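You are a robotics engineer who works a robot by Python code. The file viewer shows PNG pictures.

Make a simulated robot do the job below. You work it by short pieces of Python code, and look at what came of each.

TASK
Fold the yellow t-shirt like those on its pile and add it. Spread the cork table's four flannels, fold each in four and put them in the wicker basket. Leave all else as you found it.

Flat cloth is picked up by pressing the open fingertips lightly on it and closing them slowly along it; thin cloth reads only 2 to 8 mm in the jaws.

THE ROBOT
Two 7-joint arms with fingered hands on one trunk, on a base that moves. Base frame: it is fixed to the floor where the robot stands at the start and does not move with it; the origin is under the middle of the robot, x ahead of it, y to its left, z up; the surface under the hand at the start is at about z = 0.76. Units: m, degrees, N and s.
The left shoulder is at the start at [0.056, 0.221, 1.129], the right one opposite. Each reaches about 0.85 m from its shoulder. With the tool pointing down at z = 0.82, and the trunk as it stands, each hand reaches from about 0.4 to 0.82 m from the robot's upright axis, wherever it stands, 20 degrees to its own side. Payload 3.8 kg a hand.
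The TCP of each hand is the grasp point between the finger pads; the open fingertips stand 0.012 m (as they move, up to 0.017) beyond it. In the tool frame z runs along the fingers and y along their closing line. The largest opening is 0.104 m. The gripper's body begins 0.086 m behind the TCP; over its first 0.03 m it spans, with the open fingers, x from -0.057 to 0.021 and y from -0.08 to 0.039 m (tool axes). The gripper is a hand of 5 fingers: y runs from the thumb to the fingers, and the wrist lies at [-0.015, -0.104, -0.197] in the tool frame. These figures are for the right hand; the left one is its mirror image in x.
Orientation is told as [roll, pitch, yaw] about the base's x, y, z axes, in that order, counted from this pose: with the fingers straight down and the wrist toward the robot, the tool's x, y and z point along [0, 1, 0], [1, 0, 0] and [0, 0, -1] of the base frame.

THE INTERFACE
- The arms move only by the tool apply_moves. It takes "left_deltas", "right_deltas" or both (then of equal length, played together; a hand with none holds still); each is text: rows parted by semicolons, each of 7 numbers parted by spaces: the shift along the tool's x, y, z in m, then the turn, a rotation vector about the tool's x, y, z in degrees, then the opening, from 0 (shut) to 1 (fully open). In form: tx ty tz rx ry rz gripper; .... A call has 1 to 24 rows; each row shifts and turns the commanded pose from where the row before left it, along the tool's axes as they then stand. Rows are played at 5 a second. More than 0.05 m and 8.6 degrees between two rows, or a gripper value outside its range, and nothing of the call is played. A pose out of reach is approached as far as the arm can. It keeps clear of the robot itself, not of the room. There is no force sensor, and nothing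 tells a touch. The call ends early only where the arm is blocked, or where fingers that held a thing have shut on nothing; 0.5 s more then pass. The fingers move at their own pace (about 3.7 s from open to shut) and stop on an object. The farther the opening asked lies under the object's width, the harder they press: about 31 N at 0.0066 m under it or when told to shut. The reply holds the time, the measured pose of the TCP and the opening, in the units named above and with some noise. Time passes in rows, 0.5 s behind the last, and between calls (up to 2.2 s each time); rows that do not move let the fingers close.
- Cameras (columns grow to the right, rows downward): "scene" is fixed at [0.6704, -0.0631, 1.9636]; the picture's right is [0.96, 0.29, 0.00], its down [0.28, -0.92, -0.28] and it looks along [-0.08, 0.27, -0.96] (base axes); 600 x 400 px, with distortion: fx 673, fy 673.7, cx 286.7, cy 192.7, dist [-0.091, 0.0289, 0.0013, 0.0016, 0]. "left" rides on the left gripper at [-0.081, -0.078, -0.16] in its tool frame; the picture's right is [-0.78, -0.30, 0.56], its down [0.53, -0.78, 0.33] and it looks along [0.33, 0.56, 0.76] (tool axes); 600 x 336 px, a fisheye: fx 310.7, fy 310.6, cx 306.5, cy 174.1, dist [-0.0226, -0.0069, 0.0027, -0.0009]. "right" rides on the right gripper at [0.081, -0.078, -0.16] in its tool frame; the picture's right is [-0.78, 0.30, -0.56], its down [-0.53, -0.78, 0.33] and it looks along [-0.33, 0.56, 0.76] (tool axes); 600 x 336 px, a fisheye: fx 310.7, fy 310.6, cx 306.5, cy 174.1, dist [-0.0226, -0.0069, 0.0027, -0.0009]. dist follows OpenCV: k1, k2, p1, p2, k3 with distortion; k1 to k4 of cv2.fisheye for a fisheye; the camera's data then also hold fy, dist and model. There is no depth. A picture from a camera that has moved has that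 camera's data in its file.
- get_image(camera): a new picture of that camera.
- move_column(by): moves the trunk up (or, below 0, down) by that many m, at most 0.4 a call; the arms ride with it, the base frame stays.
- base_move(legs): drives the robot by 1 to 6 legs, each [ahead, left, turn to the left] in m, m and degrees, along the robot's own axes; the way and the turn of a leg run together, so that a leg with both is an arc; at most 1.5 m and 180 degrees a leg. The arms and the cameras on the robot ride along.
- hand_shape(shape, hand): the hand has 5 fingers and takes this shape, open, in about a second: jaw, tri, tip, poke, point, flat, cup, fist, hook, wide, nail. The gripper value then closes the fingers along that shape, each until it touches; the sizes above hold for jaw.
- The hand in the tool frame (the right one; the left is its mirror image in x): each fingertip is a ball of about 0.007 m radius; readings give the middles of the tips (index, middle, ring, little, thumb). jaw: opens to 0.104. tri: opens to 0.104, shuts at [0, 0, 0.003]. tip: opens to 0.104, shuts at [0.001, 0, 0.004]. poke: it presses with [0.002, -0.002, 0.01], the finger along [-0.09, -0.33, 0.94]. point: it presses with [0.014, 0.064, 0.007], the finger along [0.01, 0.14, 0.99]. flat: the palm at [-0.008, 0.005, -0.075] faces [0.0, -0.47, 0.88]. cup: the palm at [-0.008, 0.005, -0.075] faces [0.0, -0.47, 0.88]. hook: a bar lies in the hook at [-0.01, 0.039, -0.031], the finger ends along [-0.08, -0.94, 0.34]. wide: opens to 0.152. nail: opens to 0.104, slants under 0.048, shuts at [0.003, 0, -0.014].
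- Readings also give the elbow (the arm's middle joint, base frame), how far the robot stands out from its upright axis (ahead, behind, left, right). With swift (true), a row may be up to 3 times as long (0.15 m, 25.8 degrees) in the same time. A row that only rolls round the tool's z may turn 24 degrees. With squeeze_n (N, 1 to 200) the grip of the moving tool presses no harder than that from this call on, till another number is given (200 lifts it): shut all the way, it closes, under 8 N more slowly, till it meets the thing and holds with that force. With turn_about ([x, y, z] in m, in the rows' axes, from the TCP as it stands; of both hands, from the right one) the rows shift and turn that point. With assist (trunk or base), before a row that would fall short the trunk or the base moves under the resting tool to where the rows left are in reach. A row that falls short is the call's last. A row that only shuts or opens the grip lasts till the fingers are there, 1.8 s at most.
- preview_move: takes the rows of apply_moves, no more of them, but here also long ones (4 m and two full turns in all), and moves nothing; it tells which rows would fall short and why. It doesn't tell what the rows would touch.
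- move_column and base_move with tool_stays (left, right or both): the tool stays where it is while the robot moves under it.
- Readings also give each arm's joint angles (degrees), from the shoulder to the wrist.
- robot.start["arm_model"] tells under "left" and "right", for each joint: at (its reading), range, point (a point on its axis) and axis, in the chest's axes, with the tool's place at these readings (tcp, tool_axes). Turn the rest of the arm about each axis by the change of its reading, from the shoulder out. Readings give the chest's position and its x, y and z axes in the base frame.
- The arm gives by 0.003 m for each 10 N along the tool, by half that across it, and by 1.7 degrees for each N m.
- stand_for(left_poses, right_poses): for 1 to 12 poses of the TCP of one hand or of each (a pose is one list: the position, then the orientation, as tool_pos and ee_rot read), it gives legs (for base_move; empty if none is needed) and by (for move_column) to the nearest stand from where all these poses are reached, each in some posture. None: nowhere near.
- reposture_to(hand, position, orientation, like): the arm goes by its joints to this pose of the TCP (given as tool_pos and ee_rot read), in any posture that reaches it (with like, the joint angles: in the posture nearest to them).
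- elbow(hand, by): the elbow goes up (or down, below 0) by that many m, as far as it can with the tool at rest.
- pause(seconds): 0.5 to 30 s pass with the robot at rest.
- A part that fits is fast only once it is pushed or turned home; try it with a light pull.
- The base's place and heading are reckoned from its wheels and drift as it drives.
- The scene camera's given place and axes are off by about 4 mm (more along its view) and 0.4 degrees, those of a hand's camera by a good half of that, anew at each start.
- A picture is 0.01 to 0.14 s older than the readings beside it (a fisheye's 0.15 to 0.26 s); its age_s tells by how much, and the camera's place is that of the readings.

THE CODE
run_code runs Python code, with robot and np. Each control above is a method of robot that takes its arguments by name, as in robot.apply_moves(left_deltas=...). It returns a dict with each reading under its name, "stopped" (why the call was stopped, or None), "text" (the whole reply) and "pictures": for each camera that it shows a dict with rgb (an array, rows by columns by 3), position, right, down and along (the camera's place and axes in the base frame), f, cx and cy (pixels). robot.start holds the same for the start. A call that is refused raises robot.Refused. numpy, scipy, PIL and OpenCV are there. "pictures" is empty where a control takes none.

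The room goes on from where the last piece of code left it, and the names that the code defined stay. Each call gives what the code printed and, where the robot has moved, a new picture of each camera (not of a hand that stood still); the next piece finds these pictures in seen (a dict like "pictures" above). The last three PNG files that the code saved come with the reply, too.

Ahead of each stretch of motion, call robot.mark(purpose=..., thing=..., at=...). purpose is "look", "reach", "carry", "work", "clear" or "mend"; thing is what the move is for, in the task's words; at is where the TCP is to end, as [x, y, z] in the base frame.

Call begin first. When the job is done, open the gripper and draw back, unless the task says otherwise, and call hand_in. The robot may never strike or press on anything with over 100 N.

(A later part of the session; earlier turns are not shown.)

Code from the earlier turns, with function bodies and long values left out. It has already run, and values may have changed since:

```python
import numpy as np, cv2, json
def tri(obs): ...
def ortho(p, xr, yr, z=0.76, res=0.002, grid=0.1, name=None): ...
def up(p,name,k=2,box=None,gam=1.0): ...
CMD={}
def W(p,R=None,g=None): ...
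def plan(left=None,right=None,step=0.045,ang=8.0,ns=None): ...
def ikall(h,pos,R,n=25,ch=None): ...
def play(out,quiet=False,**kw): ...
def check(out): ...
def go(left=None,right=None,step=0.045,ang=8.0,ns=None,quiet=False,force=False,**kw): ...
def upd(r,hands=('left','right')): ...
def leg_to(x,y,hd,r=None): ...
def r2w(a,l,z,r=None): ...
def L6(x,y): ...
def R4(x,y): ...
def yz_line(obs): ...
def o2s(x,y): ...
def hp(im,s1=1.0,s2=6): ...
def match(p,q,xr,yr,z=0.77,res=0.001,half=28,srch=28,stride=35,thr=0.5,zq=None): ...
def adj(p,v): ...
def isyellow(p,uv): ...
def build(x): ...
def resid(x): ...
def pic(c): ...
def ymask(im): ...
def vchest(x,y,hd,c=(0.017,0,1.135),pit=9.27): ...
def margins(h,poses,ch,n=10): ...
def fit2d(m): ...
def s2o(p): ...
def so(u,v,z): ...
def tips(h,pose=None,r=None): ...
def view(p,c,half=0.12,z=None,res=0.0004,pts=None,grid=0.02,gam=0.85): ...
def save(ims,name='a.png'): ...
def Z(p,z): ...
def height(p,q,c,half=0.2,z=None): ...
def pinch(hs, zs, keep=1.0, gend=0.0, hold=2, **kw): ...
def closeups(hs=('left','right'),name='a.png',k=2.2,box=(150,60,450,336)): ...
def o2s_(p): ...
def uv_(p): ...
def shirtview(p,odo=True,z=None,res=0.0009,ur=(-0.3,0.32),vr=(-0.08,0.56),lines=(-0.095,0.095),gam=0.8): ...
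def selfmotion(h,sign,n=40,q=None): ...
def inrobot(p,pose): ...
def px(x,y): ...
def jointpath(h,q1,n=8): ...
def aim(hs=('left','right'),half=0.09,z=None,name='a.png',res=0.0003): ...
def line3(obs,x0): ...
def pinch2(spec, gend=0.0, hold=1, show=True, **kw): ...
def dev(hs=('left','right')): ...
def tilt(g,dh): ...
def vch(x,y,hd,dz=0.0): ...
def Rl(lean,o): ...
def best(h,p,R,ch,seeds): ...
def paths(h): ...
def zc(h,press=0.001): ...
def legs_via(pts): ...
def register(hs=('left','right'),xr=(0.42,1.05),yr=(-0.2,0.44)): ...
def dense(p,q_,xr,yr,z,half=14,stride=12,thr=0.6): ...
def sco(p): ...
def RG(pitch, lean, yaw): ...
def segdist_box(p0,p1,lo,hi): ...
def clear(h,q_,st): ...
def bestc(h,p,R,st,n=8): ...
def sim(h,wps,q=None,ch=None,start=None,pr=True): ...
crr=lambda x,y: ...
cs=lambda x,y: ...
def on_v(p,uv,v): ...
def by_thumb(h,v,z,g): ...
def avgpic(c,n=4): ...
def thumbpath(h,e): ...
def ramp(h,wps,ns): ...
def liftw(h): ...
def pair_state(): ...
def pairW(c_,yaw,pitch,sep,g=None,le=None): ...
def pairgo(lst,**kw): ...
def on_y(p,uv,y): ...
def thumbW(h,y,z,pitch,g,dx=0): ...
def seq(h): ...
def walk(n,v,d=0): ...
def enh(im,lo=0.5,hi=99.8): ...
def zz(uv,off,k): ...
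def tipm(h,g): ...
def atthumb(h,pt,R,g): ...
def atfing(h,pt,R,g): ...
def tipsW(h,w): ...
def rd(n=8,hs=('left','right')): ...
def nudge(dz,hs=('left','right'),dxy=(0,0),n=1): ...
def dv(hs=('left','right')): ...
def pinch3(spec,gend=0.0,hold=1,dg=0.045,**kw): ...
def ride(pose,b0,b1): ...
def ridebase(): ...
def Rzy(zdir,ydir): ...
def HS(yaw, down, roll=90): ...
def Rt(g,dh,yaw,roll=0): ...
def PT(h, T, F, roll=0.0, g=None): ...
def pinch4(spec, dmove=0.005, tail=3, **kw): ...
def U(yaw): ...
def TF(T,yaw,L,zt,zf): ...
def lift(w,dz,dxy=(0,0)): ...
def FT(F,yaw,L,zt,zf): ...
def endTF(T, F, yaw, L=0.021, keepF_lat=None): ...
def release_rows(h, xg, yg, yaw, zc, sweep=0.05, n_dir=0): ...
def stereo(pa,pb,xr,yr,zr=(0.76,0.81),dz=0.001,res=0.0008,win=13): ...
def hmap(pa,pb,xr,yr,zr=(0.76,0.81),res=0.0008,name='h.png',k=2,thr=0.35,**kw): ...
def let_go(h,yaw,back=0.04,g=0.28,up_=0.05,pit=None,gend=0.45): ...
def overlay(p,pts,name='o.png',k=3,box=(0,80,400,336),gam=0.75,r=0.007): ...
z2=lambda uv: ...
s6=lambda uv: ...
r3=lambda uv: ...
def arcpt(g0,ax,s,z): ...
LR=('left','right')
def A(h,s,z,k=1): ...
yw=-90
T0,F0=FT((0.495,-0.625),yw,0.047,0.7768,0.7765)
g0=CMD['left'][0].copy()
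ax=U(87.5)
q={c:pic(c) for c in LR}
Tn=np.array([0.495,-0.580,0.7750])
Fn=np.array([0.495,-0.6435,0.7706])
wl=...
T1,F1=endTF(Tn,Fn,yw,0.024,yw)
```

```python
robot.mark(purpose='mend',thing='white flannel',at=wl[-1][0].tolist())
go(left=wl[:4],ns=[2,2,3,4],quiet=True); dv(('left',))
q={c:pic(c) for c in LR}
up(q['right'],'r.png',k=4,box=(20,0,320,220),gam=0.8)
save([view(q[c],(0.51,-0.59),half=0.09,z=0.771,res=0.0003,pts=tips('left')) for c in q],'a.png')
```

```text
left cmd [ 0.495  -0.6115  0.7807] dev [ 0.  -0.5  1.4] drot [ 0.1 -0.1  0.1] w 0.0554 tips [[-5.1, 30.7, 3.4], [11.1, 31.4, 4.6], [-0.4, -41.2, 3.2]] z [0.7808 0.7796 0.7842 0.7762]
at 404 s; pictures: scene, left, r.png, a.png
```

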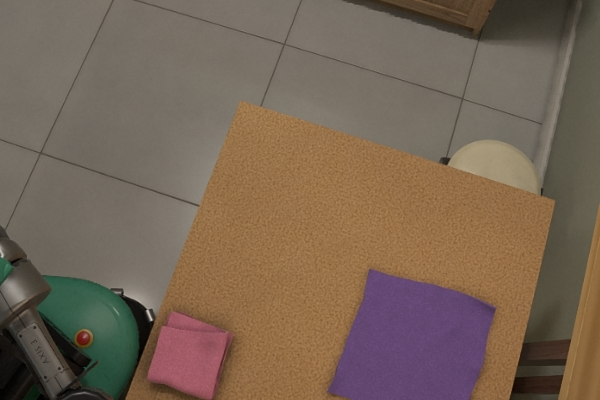

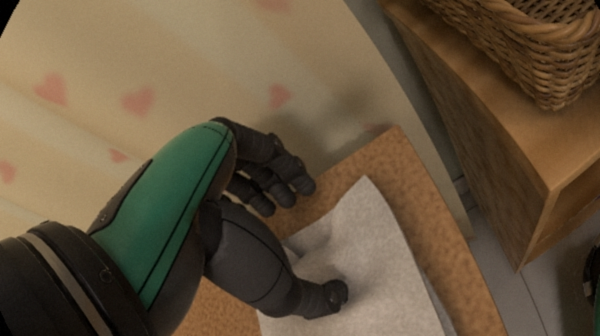

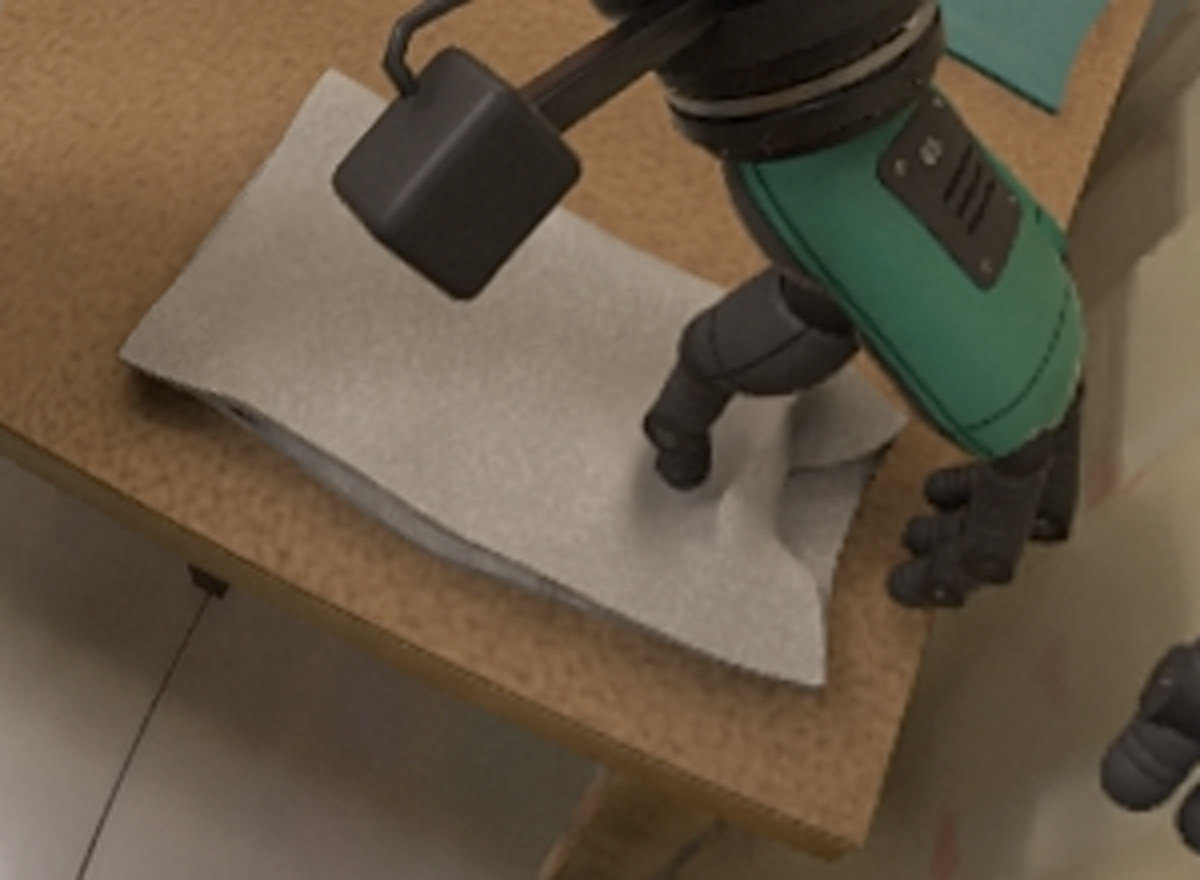

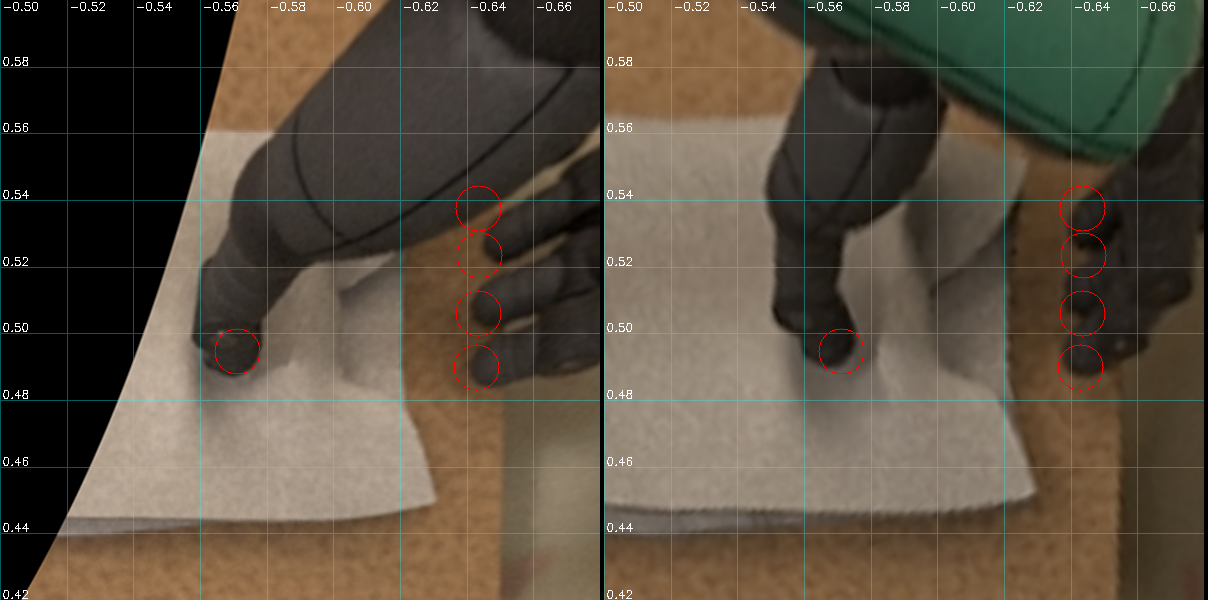

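```python
Tn=np.array([0.495,-0.576,0.7752]); Fn=np.array([0.495,-0.632,0.7708])
go(left=[PT('left',Tn,Fn+[0,0,0.005]),PT('left',Tn,Fn)],ns=[2,2],quiet=True); dv(('left',))
q={c:pic(c) for c in LR}
up(q['right'],'r.png',k=6,box=(120,60,300,200),gam=0.8)
```

```text
left cmd [ 0.495  -0.6042  0.7765] dev [-0.3 -0.9  1.7] drot [-0.3  0.  -0. ] w 0.0405 tips [[-6.3, 27.2, 4.1], [10.7, 27.9, 3.7], [-0.1, -28.8, 3.2]] z [0.7725 0.7729 0.7772 0.7767]
at 406 s; pictures: scene, left, r.png
```

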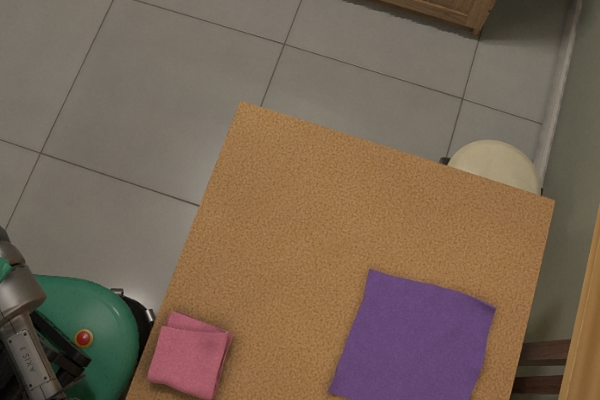

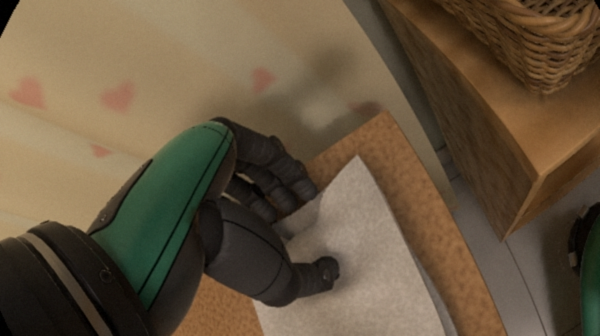

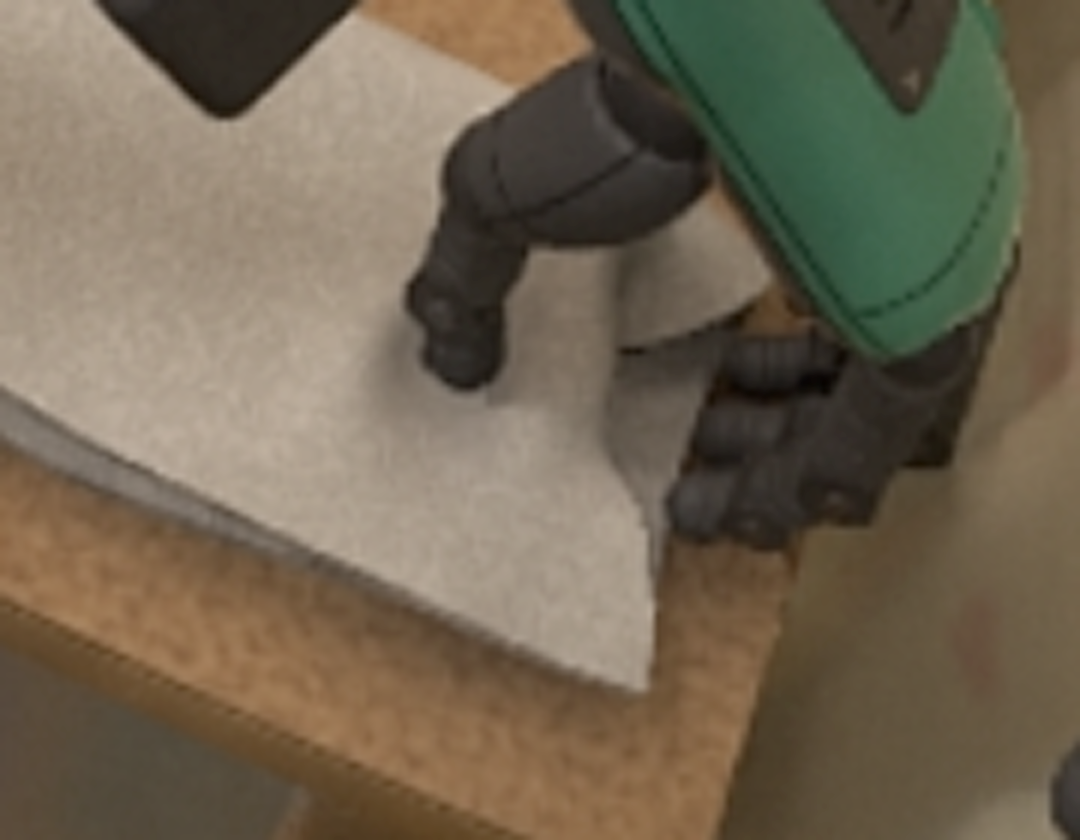

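```python
Fn[2]-=0.0008; Tn[2]-=0.0002
T1,F1=endTF(Tn,Fn,yw,0.024,yw); F1[2]=Fn[2]+0.0008
pinch4({'left':(Tn,Fn,T1,F1)},tail=4,squeeze_n=10)
q={c:pic(c) for c in LR}; up(q['right'],'r0.png',k=6,box=(120,60,300,200),gam=0.8)
g0=CMD['left'][0].copy()
w1,w2=arcpt(g0,ax,0.003,0.795),arcpt(g0,ax,0.012,0.816); w1[1]=RG(5,0,yw); w2[1]=RG(0,0,yw)
go(left=[w1,w2],ns=[2,2],quiet=True); dv(('left',))
q={c:pic(c) for c in LR}
up(q['right'],'r.png',k=4,box=(20,0,320,220),gam=0.8); up(q['left'],'l.png',k=3,box=(200,100,520,336),gam=0.8)
```

```text
left cmd [ 0.495  -0.5885  0.7764] dev [-0.1 -1.6  1.8] drot [-0.3  0.3 -0. ] w 0.0143 tips [[-5.6, 13.2, 2.8], [11.1, 14.4, 3.1], [-0.7, -8.1, 1.3]] z [0.7736 0.7733 0.7751 0.778 ]
left cmd [ 0.4955 -0.5765  0.816 ] dev [ 0.1 -0.1  1.7] drot [-0.1 -0.1  0. ] w 0.0122 tips [[-6.0, 12.0, 4.1], [11.1, 13.5, 3.7], [-0.4, -8.5, 0.5]] z [0.8136 0.814  0.8166 0.8172]
at 411 s; pictures: scene, left, r0.png, r.png, l.png
```

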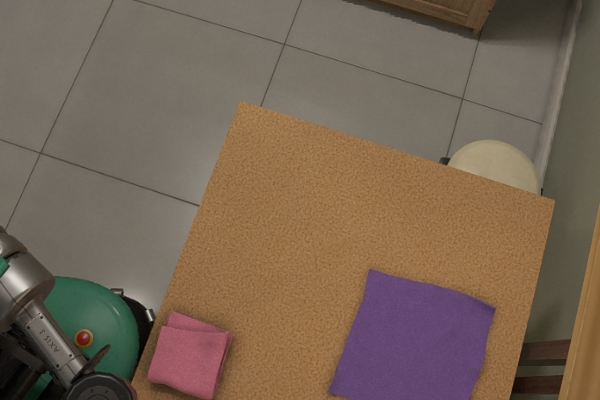

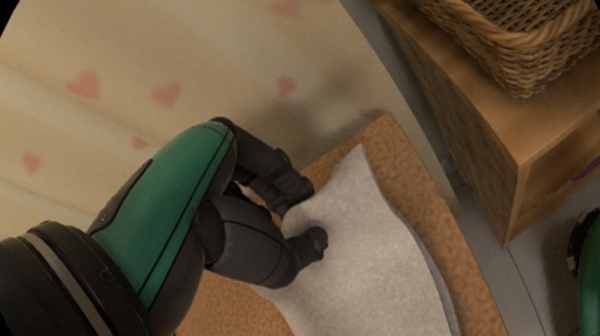

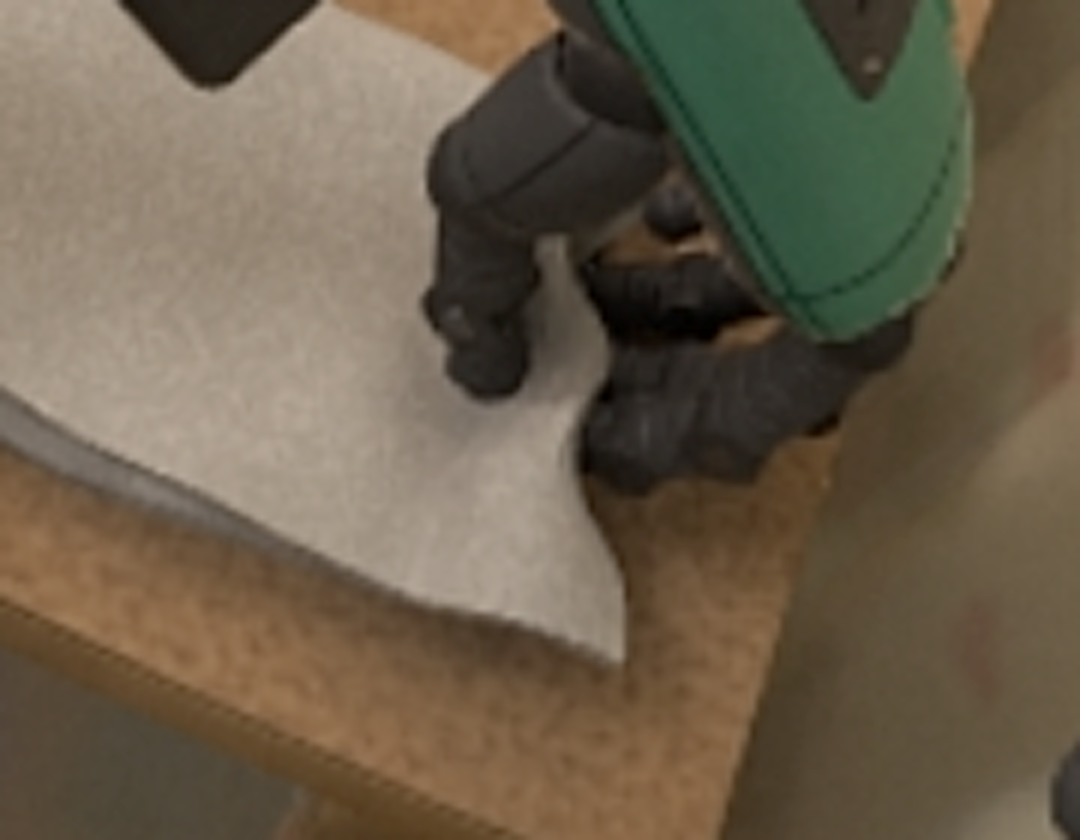

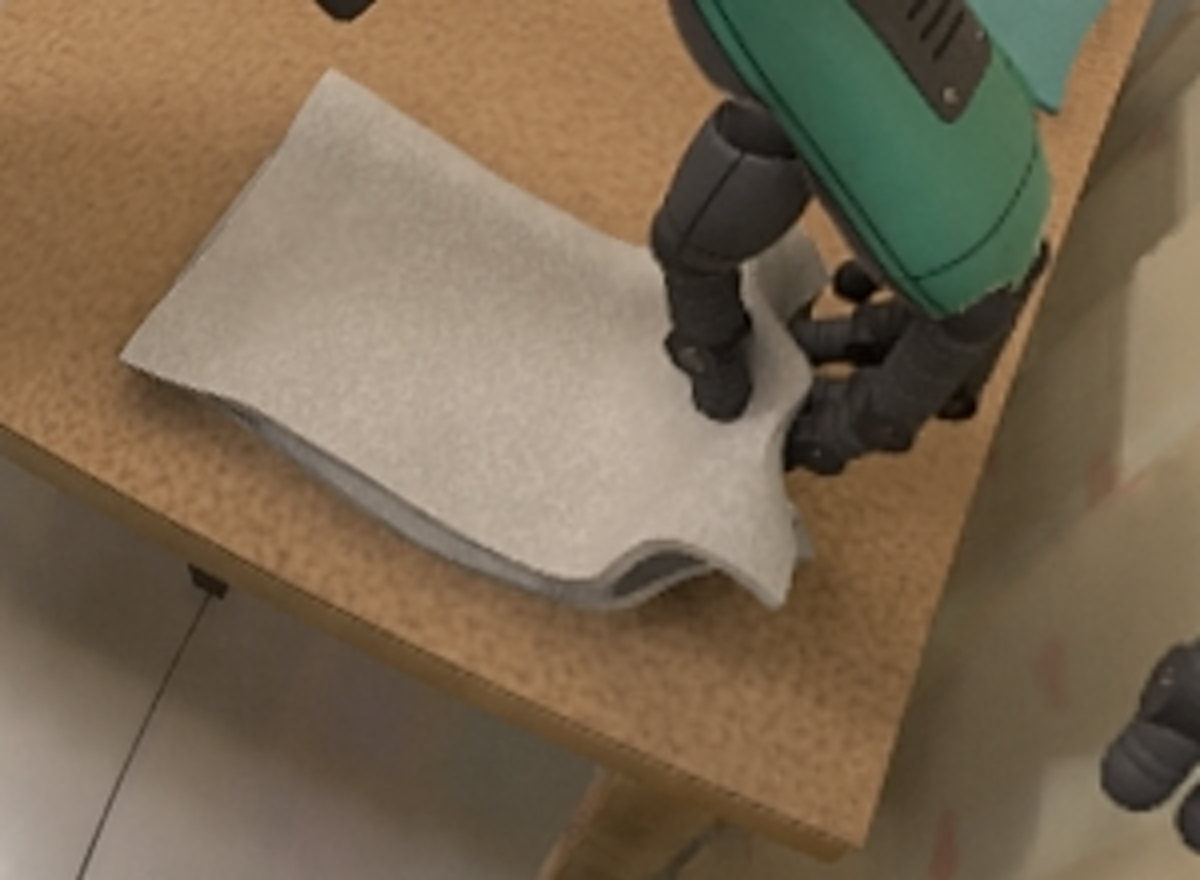

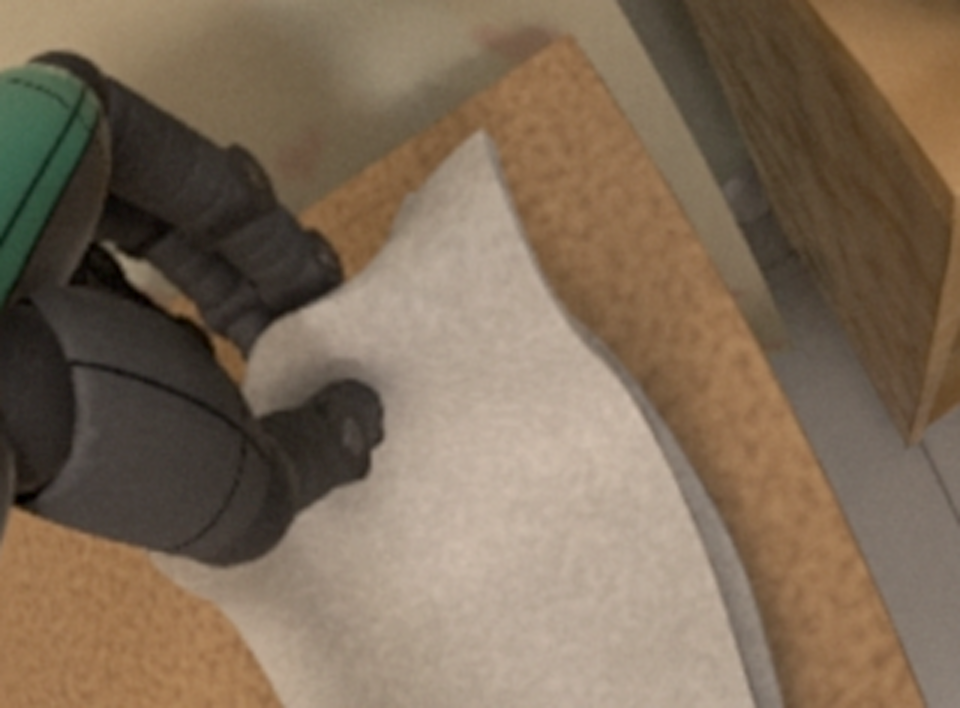

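```python
robot.mark(purpose='work',thing='white flannel',at=[0.503,-0.444,0.80])
ax=U(86.5)
go(left=[arcpt(g0,ax,0.033,0.833),arcpt(g0,ax,0.071,0.842),arcpt(g0,ax,0.110,0.832),arcpt(g0,ax,0.134,0.815),arcpt(g0,ax,0.145,0.799)],ns=[2,2,2,2,2],quiet=True); dv(('left',))
q={c:pic(c) for c in LR}
up(q['right'],'r.png',k=5,box=(10,0,250,180),gam=0.8); up(q['left'],'l.png',k=3,box=(200,60,520,336),gam=0.8)
save([view(q[c],(0.51,-0.46),half=0.11,z=0.775,res=0.0004) for c in q],'a.png')
```

```text
left cmd [ 0.5039 -0.4438  0.799 ] dev [-0.1  0.3  1.8] drot [-0.2  0.2 -0. ] w 0.0122 tips [[-6.0, 12.0, 4.1], [11.1, 13.5, 3.7], [-0.4, -8.5, 0.5]] z [0.7967 0.7972 0.7998 0.8003]
at 413 s; pictures: scene, left, r.png, l.png, a.png
```

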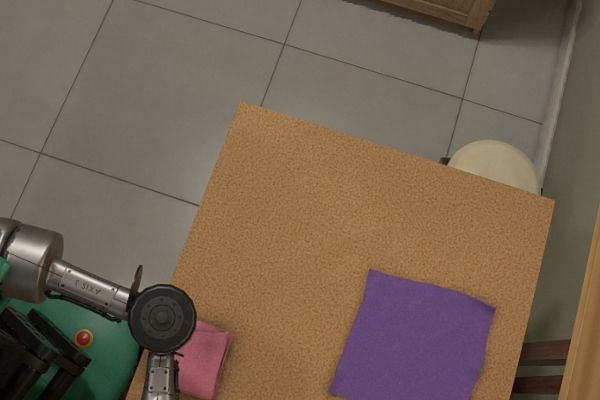

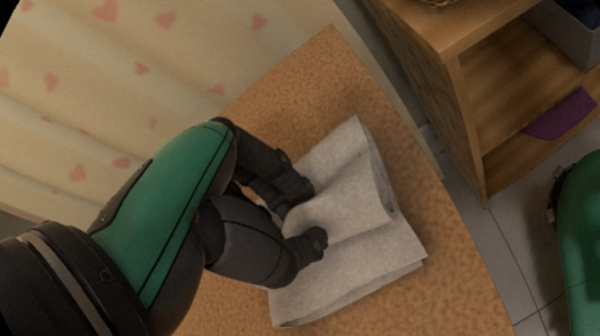

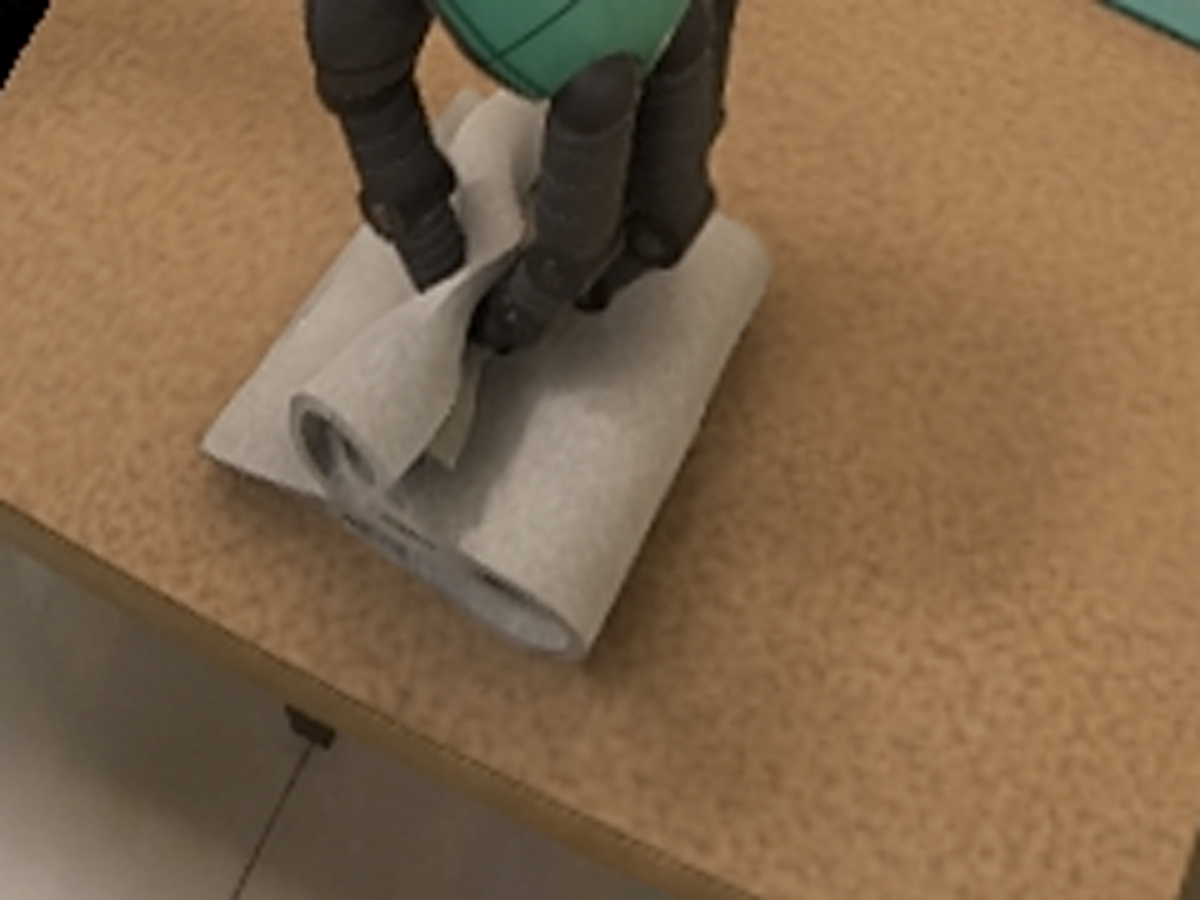

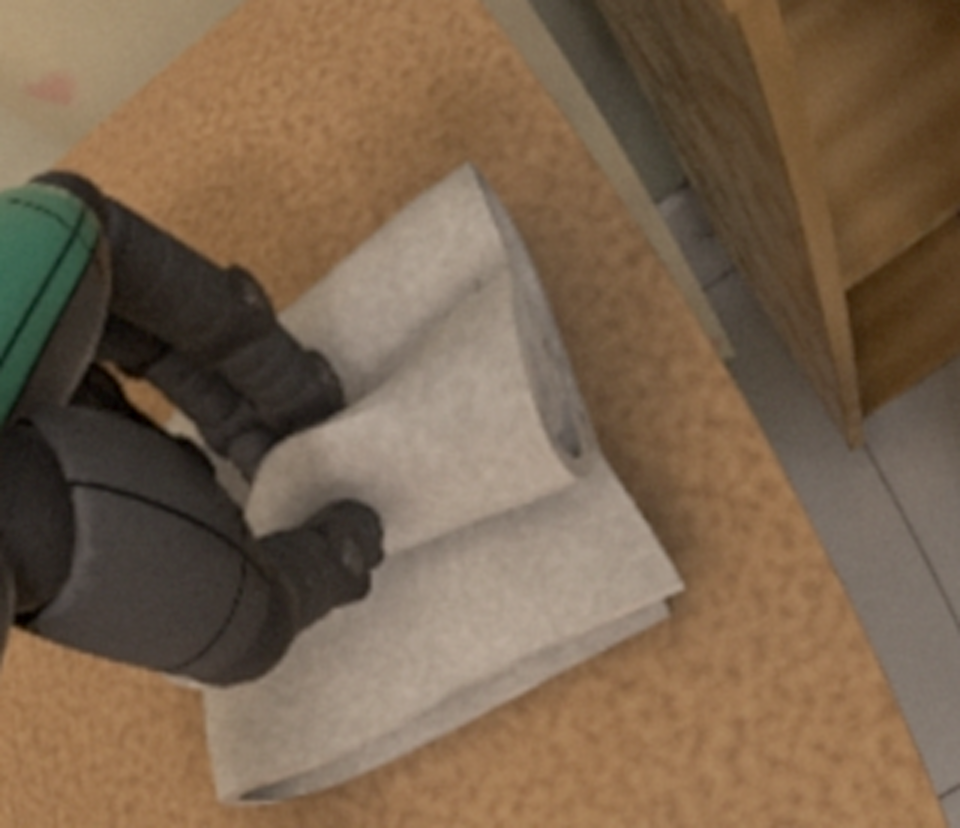

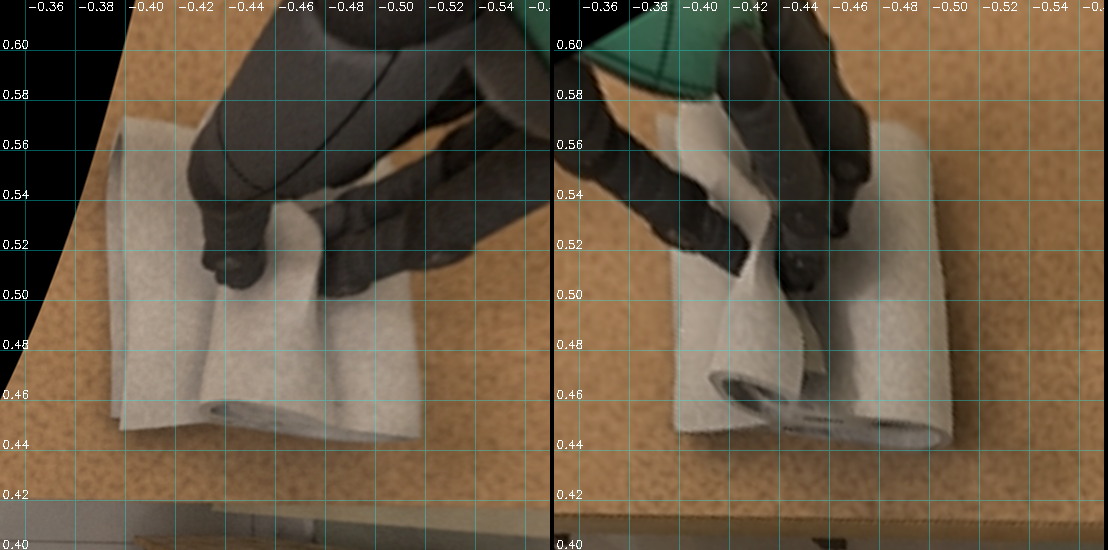

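```python
c=CMD['left'][0].copy()
go(left=[W(c+[0,0.002,-0.001],None,0.25),W(c+[0,0.014,0.003],None,0.85)],ns=[3,7],quiet=True); dv(('left',))
q={c:pic(c) for c in LR}
up(q['right'],'r.png',k=5,box=(10,0,250,180),gam=0.8); up(q['left'],'l.png',k=3,box=(200,60,520,336),gam=0.8)
save([view(q[c],(0.51,-0.46),half=0.11,z=0.778,res=0.0004,pts=tips('left')) for c in q],'a.png')
```

```text
left cmd [ 0.5039 -0.4298  0.802 ] dev [0.1 0.6 1.6] drot [-0.2  0.2 -0. ] w 0.0894 tips [[-5.8, 51.8, 3.7], [10.4, 51.1, 3.6], [0.0, -52.1, 3.0]] z [0.8001 0.8002 0.8031 0.8004]
at 416 s; pictures: scene, left, r.png, l.png, a.png
```

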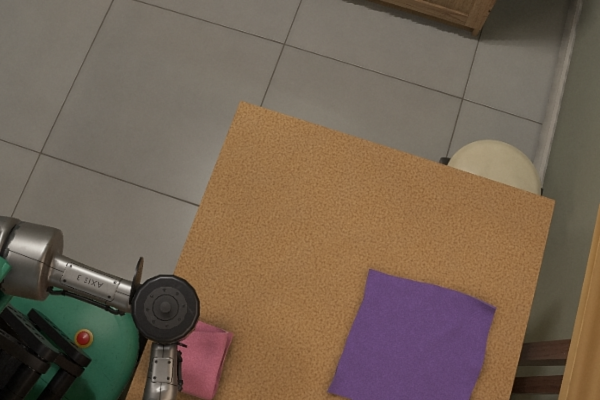

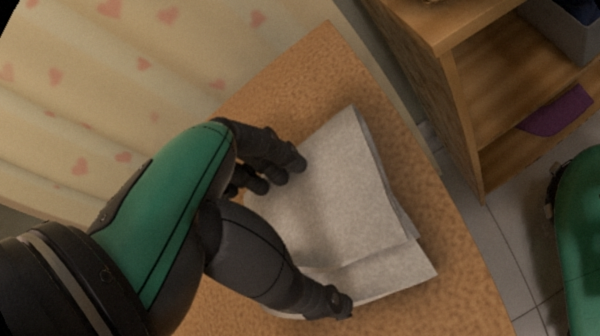

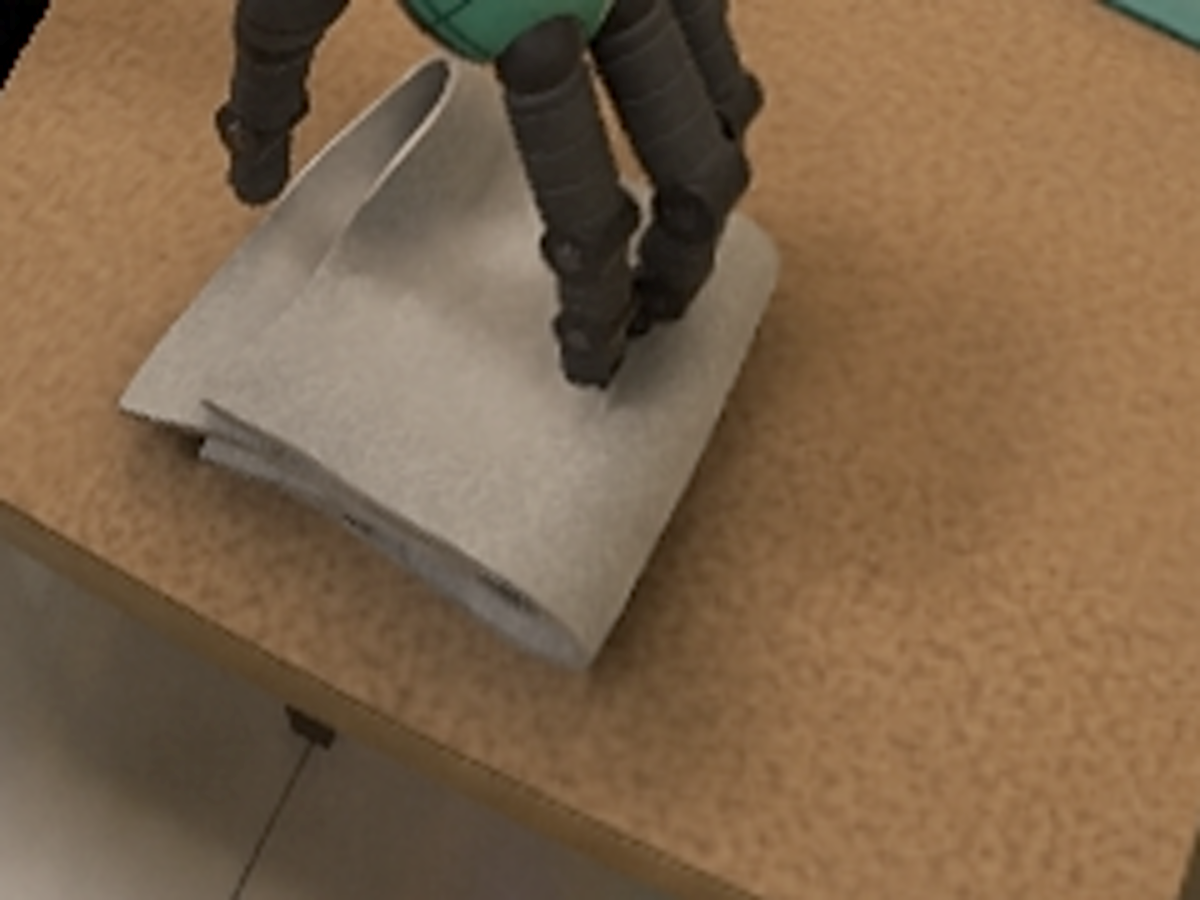

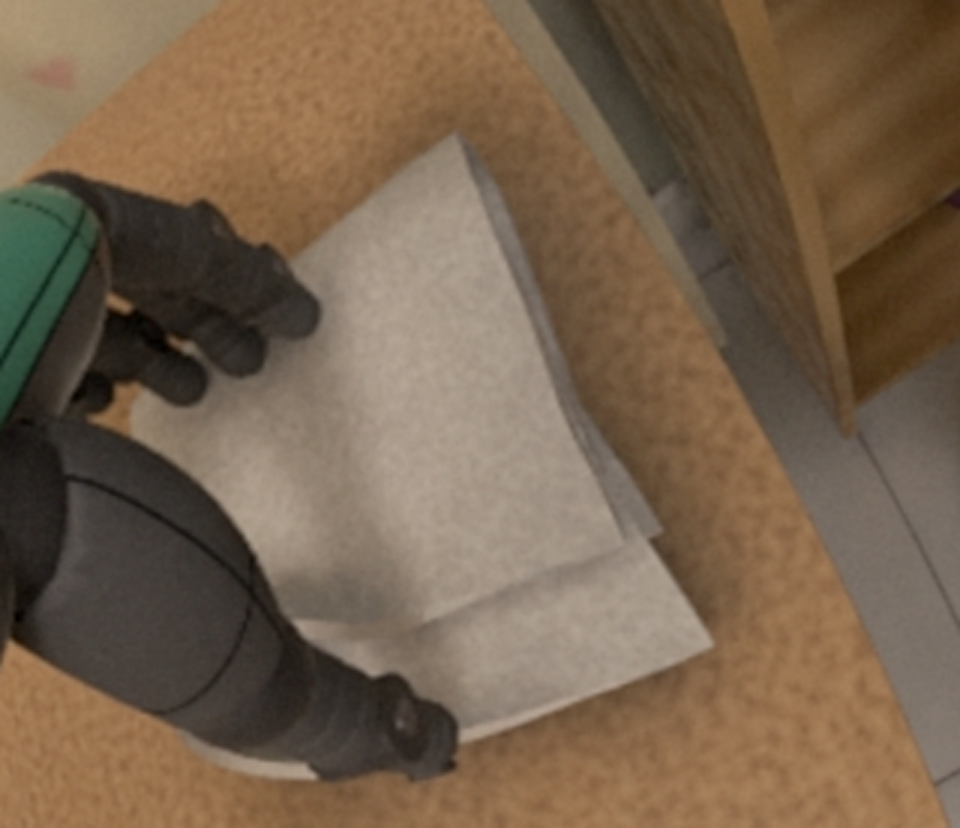

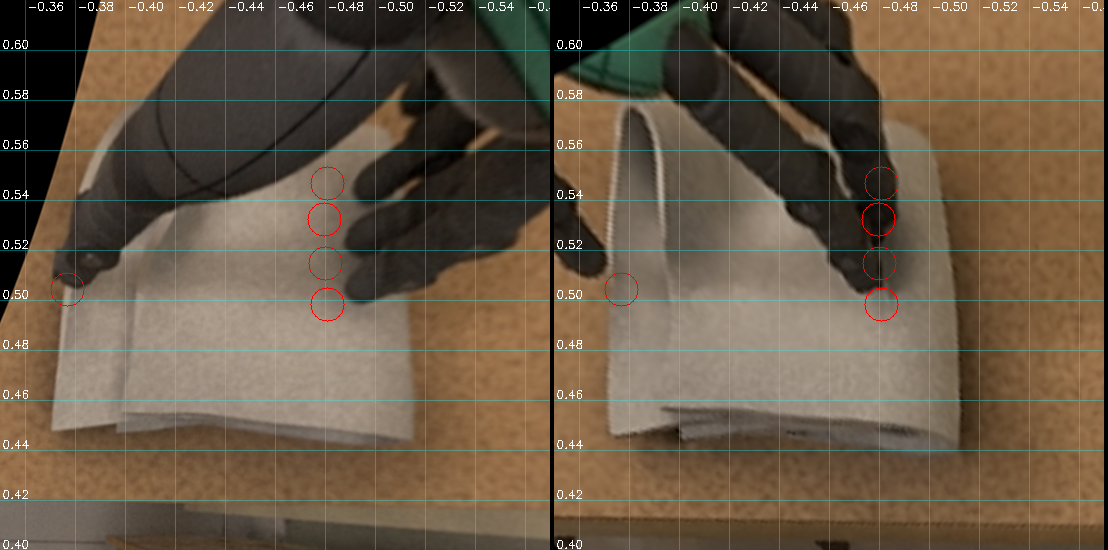

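```python
c=CMD['left'][0].copy()
robot.mark(purpose='clear',thing='white flannel',at=[0.53,-0.28,0.91])
go(left=[W(c+[0,0.008,0.04]),W((0.52,-0.30,0.91),(0,0,-65),0.5)],ns=[2,4],quiet=True); dv(('left',))
q={c:pic(c) for c in LR}
up(q['right'],'r.png',k=5,box=(10,0,250,180),gam=0.8); up(q['left'],'l.png',k=2,gam=0.8)
save([view(q[c],(0.51,-0.46),half=0.11,z=0.778,res=0.0004) for c in q],'a.png')
```

```text
left cmd [ 0.52 -0.3   0.91] dev [-0.6  0.4  1.2] drot [-0.1 -0.   0.1] w 0.0496 tips [[-6.6, 31.0, 4.0], [11.9, 32.2, 3.9], [0.7, -33.6, 3.1]] z [0.9073 0.9074 0.9107 0.908 ]
at 418 s; pictures: scene, left, r.png, l.png, a.png
```

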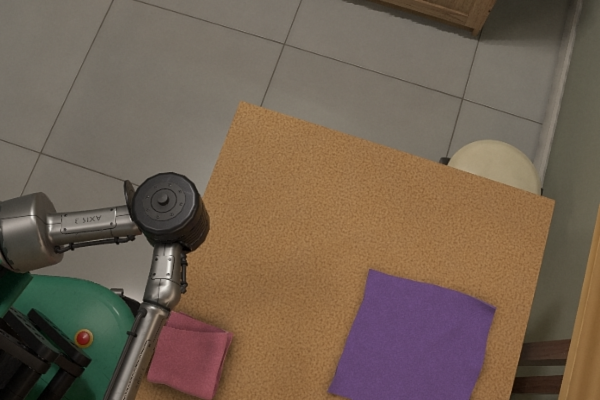

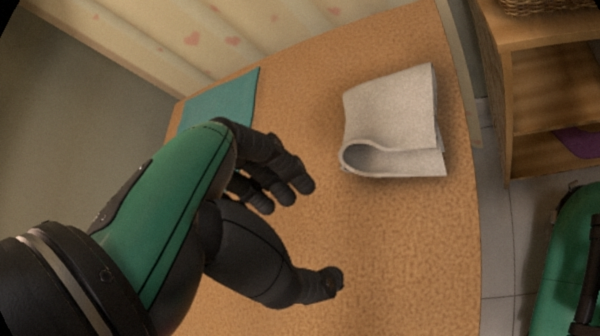

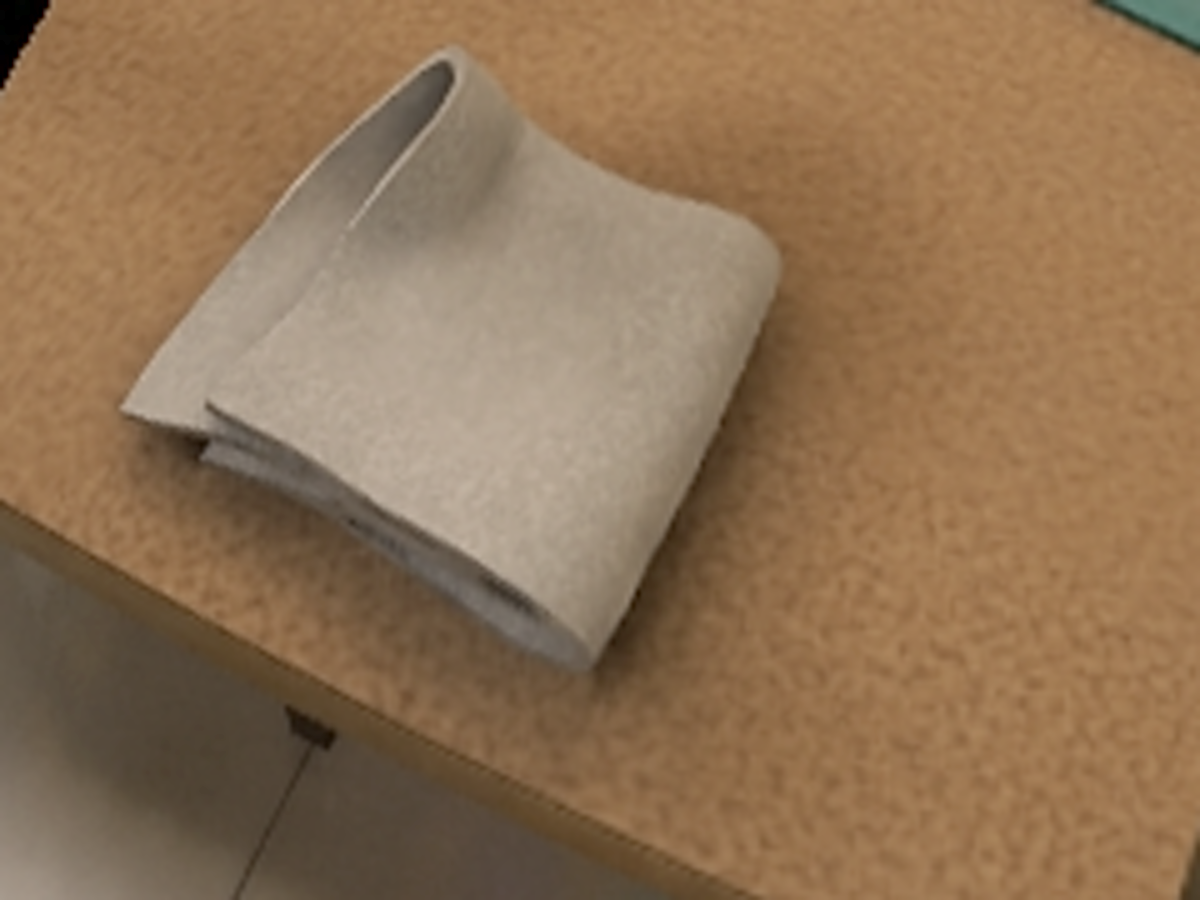

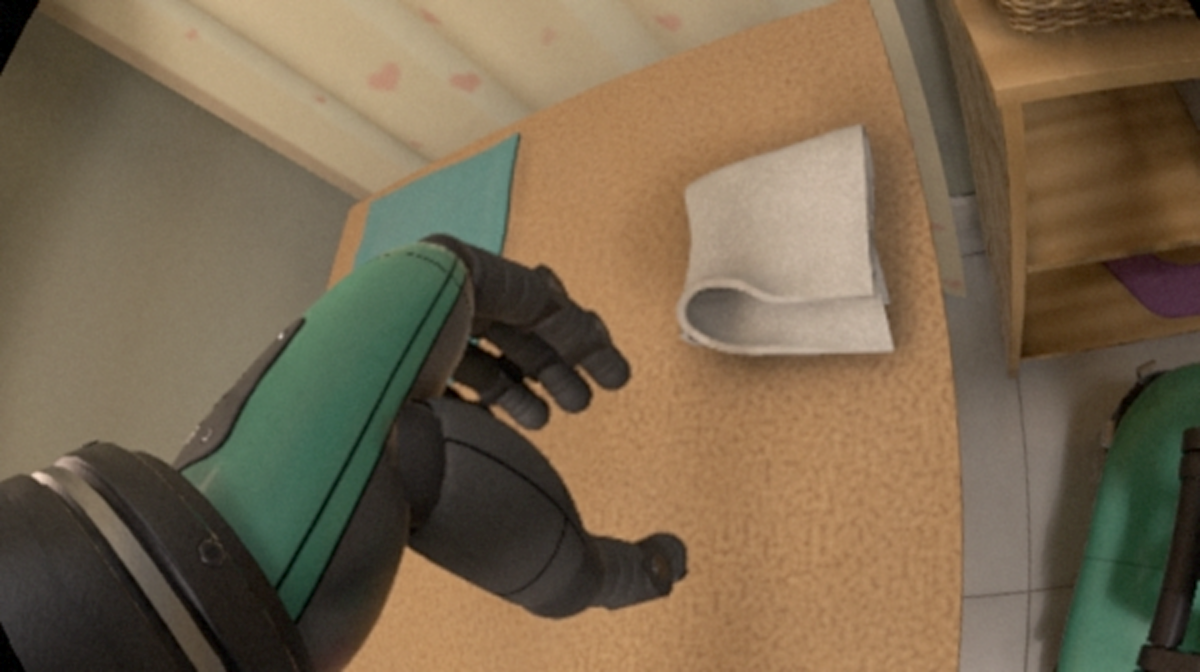

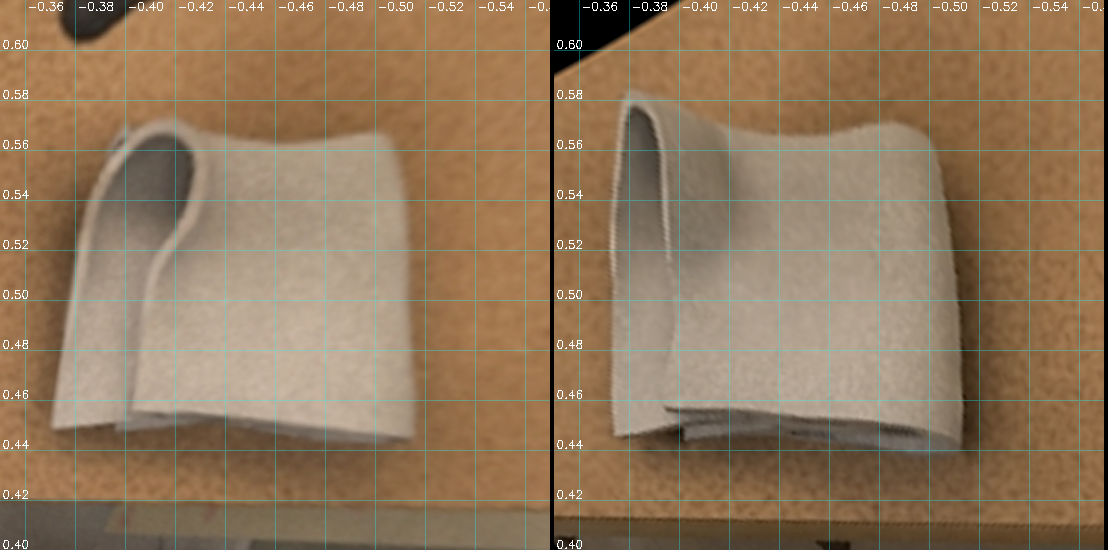

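```python
print(tri([(q['left'],zz((735,281),(0,0),2)),(q['right'],zz((455,95),(10,0),5))]))
b=(0.125,-0.195,-8); ch=vch(*b,-0.08)
st={h:ride(CMD[h],ridebase(),b) for h in LR}; print({h:st[h][0].round(3) for h in LR})
sim('right',[W((0.68,-0.52,0.90),(0,0,0),1),W((0.835,-0.437,0.785),(0,0,0),1),W((0.705,-0.15,0.785),(0,0,8),1),W((0.83,-0.345,0.785),(0,0,12),0.3),W((0.66,-0.345,0.79),(0,0,12),0.3),W((0.60,-0.345,0.79),(0,0,12),0.3)],ch=ch,start=st['right'])
sim('left',[W((0.66,-0.10,0.92),(0,0,-40),0.4),W((0.66,0.06,0.92),(0,0,-40),0.4),W((0.83,-0.155,0.785),(0,0,-14),0.3),W((0.66,-0.155,0.79),(0,0,-14),0.3),W((0.60,-0.155,0.79),(0,0,-18),0.3)],ch=ch,start=st['left']);
```

```text
(array([ 0.52652992, -0.41219545,  0.81377397]), [array([-6.8, -2.6]), array([-4.7,  4.7])])
{'left': array([ 0.608, -0.229,  0.91 ]), 'right': array([ 0.505, -0.605,  0.92 ])}
   right [ 0.68 -0.52  0.9 ] [ 125   65 -101  108   76  -63   40] err 0.000 marg 13 elbow [ 0.29 -0.7   1.08] ymax -0.70
   right [ 0.835 -0.437  0.785] [ 109   29 -104   67   74  -48   39] err 0.000 marg 41 elbow [ 0.43 -0.58  1.04] ymax -0.58
   right [ 0.705 -0.15   0.785] [ 111    7 -104   87   59  -63   76] err 0.000 marg 29 elbow [ 0.47 -0.47  1.06] ymax -0.47
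   right [ 0.83  -0.345  0.785] [ 108   22 -103   66   77  -47   33] err 0.000 marg 33 elbow [ 0.45 -0.55  1.04] ymax -0.49
   right [ 0.66  -0.345  0.79 ] [ 116   45 -109  115   58  -55   63] err 0.000 marg 28 elbow [ 0.38 -0.64  1.06] ymax -0.58
   right [ 0.6   -0.345  0.79 ] [ 117   52 -110  128   53  -59   69] err 0.000 marg 15 elbow [ 0.35 -0.66  1.06] ymax -0.66
   left [ 0.66 -0.1   0.92] [110  68 -80 121  84 -67  24] err 0.000 marg 21 elbow [0.41 0.25 1.05] ymax 0.25
   left [0.66 0.06 0.92] [109  90 -79 117 100 -66  -5] err 0.000 marg 22 elbow [0.31 0.3  1.04] ymax 0.30
   left [ 0.83  -0.155  0.785] [100  37 -90  82  59 -58  47] err 0.000 marg 28 elbow [0.51 0.13 1.01] ymax 0.29
   left [ 0.66  -0.155  0.79 ] [ 99  54 -92 124  48 -72  71] err 0.000 marg 20 elbow [0.47 0.2  1.01] ymax 0.20
   left [ 0.6   -0.155  0.79 ] [ 99  58 -93 135  46 -74  74] err 0.000 marg 8 elbow [0.45 0.22 1.01] ymax 0.22
at 418 s; pictures: none, as the robot has not moved
```

```python
robot.mark(purpose='reach',thing='teal flannel',at=[0.835,-0.437,0.785])
upd(robot.base_move(legs=[leg_to(*b)]))
go(left=[W((0.64,-0.16,0.915),(0,0,-50),0.4),W((0.67,-0.10,0.92),(0,0,-45),0.4)],right=[W((0.68,-0.52,0.90),(0,0,0),1.0),W((0.81,-0.45,0.86),(0,0,0),1.0)],quiet=True); dv()
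q={c:pic(c) for c in LR}
save([ortho(q[c],(0.55,1.05),(-0.7,-0.2),0.768,0.0008,0.05) for c in q],'a.png')
```

```text
t 419.6 stopped: None | base [0.1273, -0.1925, -8.2] trunk [-0.132, 0.325]
  left [0.6062, -0.23, 0.9126] [0.1, -0.3, -56.0] w 0.0517 q [109.6, 48.8, -81.9, 121.3, 81.3, -64.4, 27.8]
  right [0.5032, -0.6052, 0.9221] [0.0, -0.3, -0.9] w 0.0415 q [130.5, 105.5, -96.0, 133.4, 83.8, -72.8, 22.4]
left cmd [ 0.67 -0.1   0.92] dev [ 1.7  0.2 -1.3] drot [-0.1  0.1 -0. ] w 0.0418 tips [[-5.4, 28.7, 4.1], [10.8, 28.0, 3.4], [-0.2, -29.3, 3.0]] z [0.9146 0.9154 0.9174 0.9156]
right cmd [ 0.81 -0.45  0.86] dev [ 0.7  0.2 -1.4] drot [0.3 0.1 0.3] w 0.1034 tips [[5.9, 58.8, 2.4], [-10.7, 58.8, 4.2], [-0.4, -58.8, 1.7]] z [0.8559 0.8541 0.8582 0.8572]
at 422 s; pictures: scene, right, left, a.png
```

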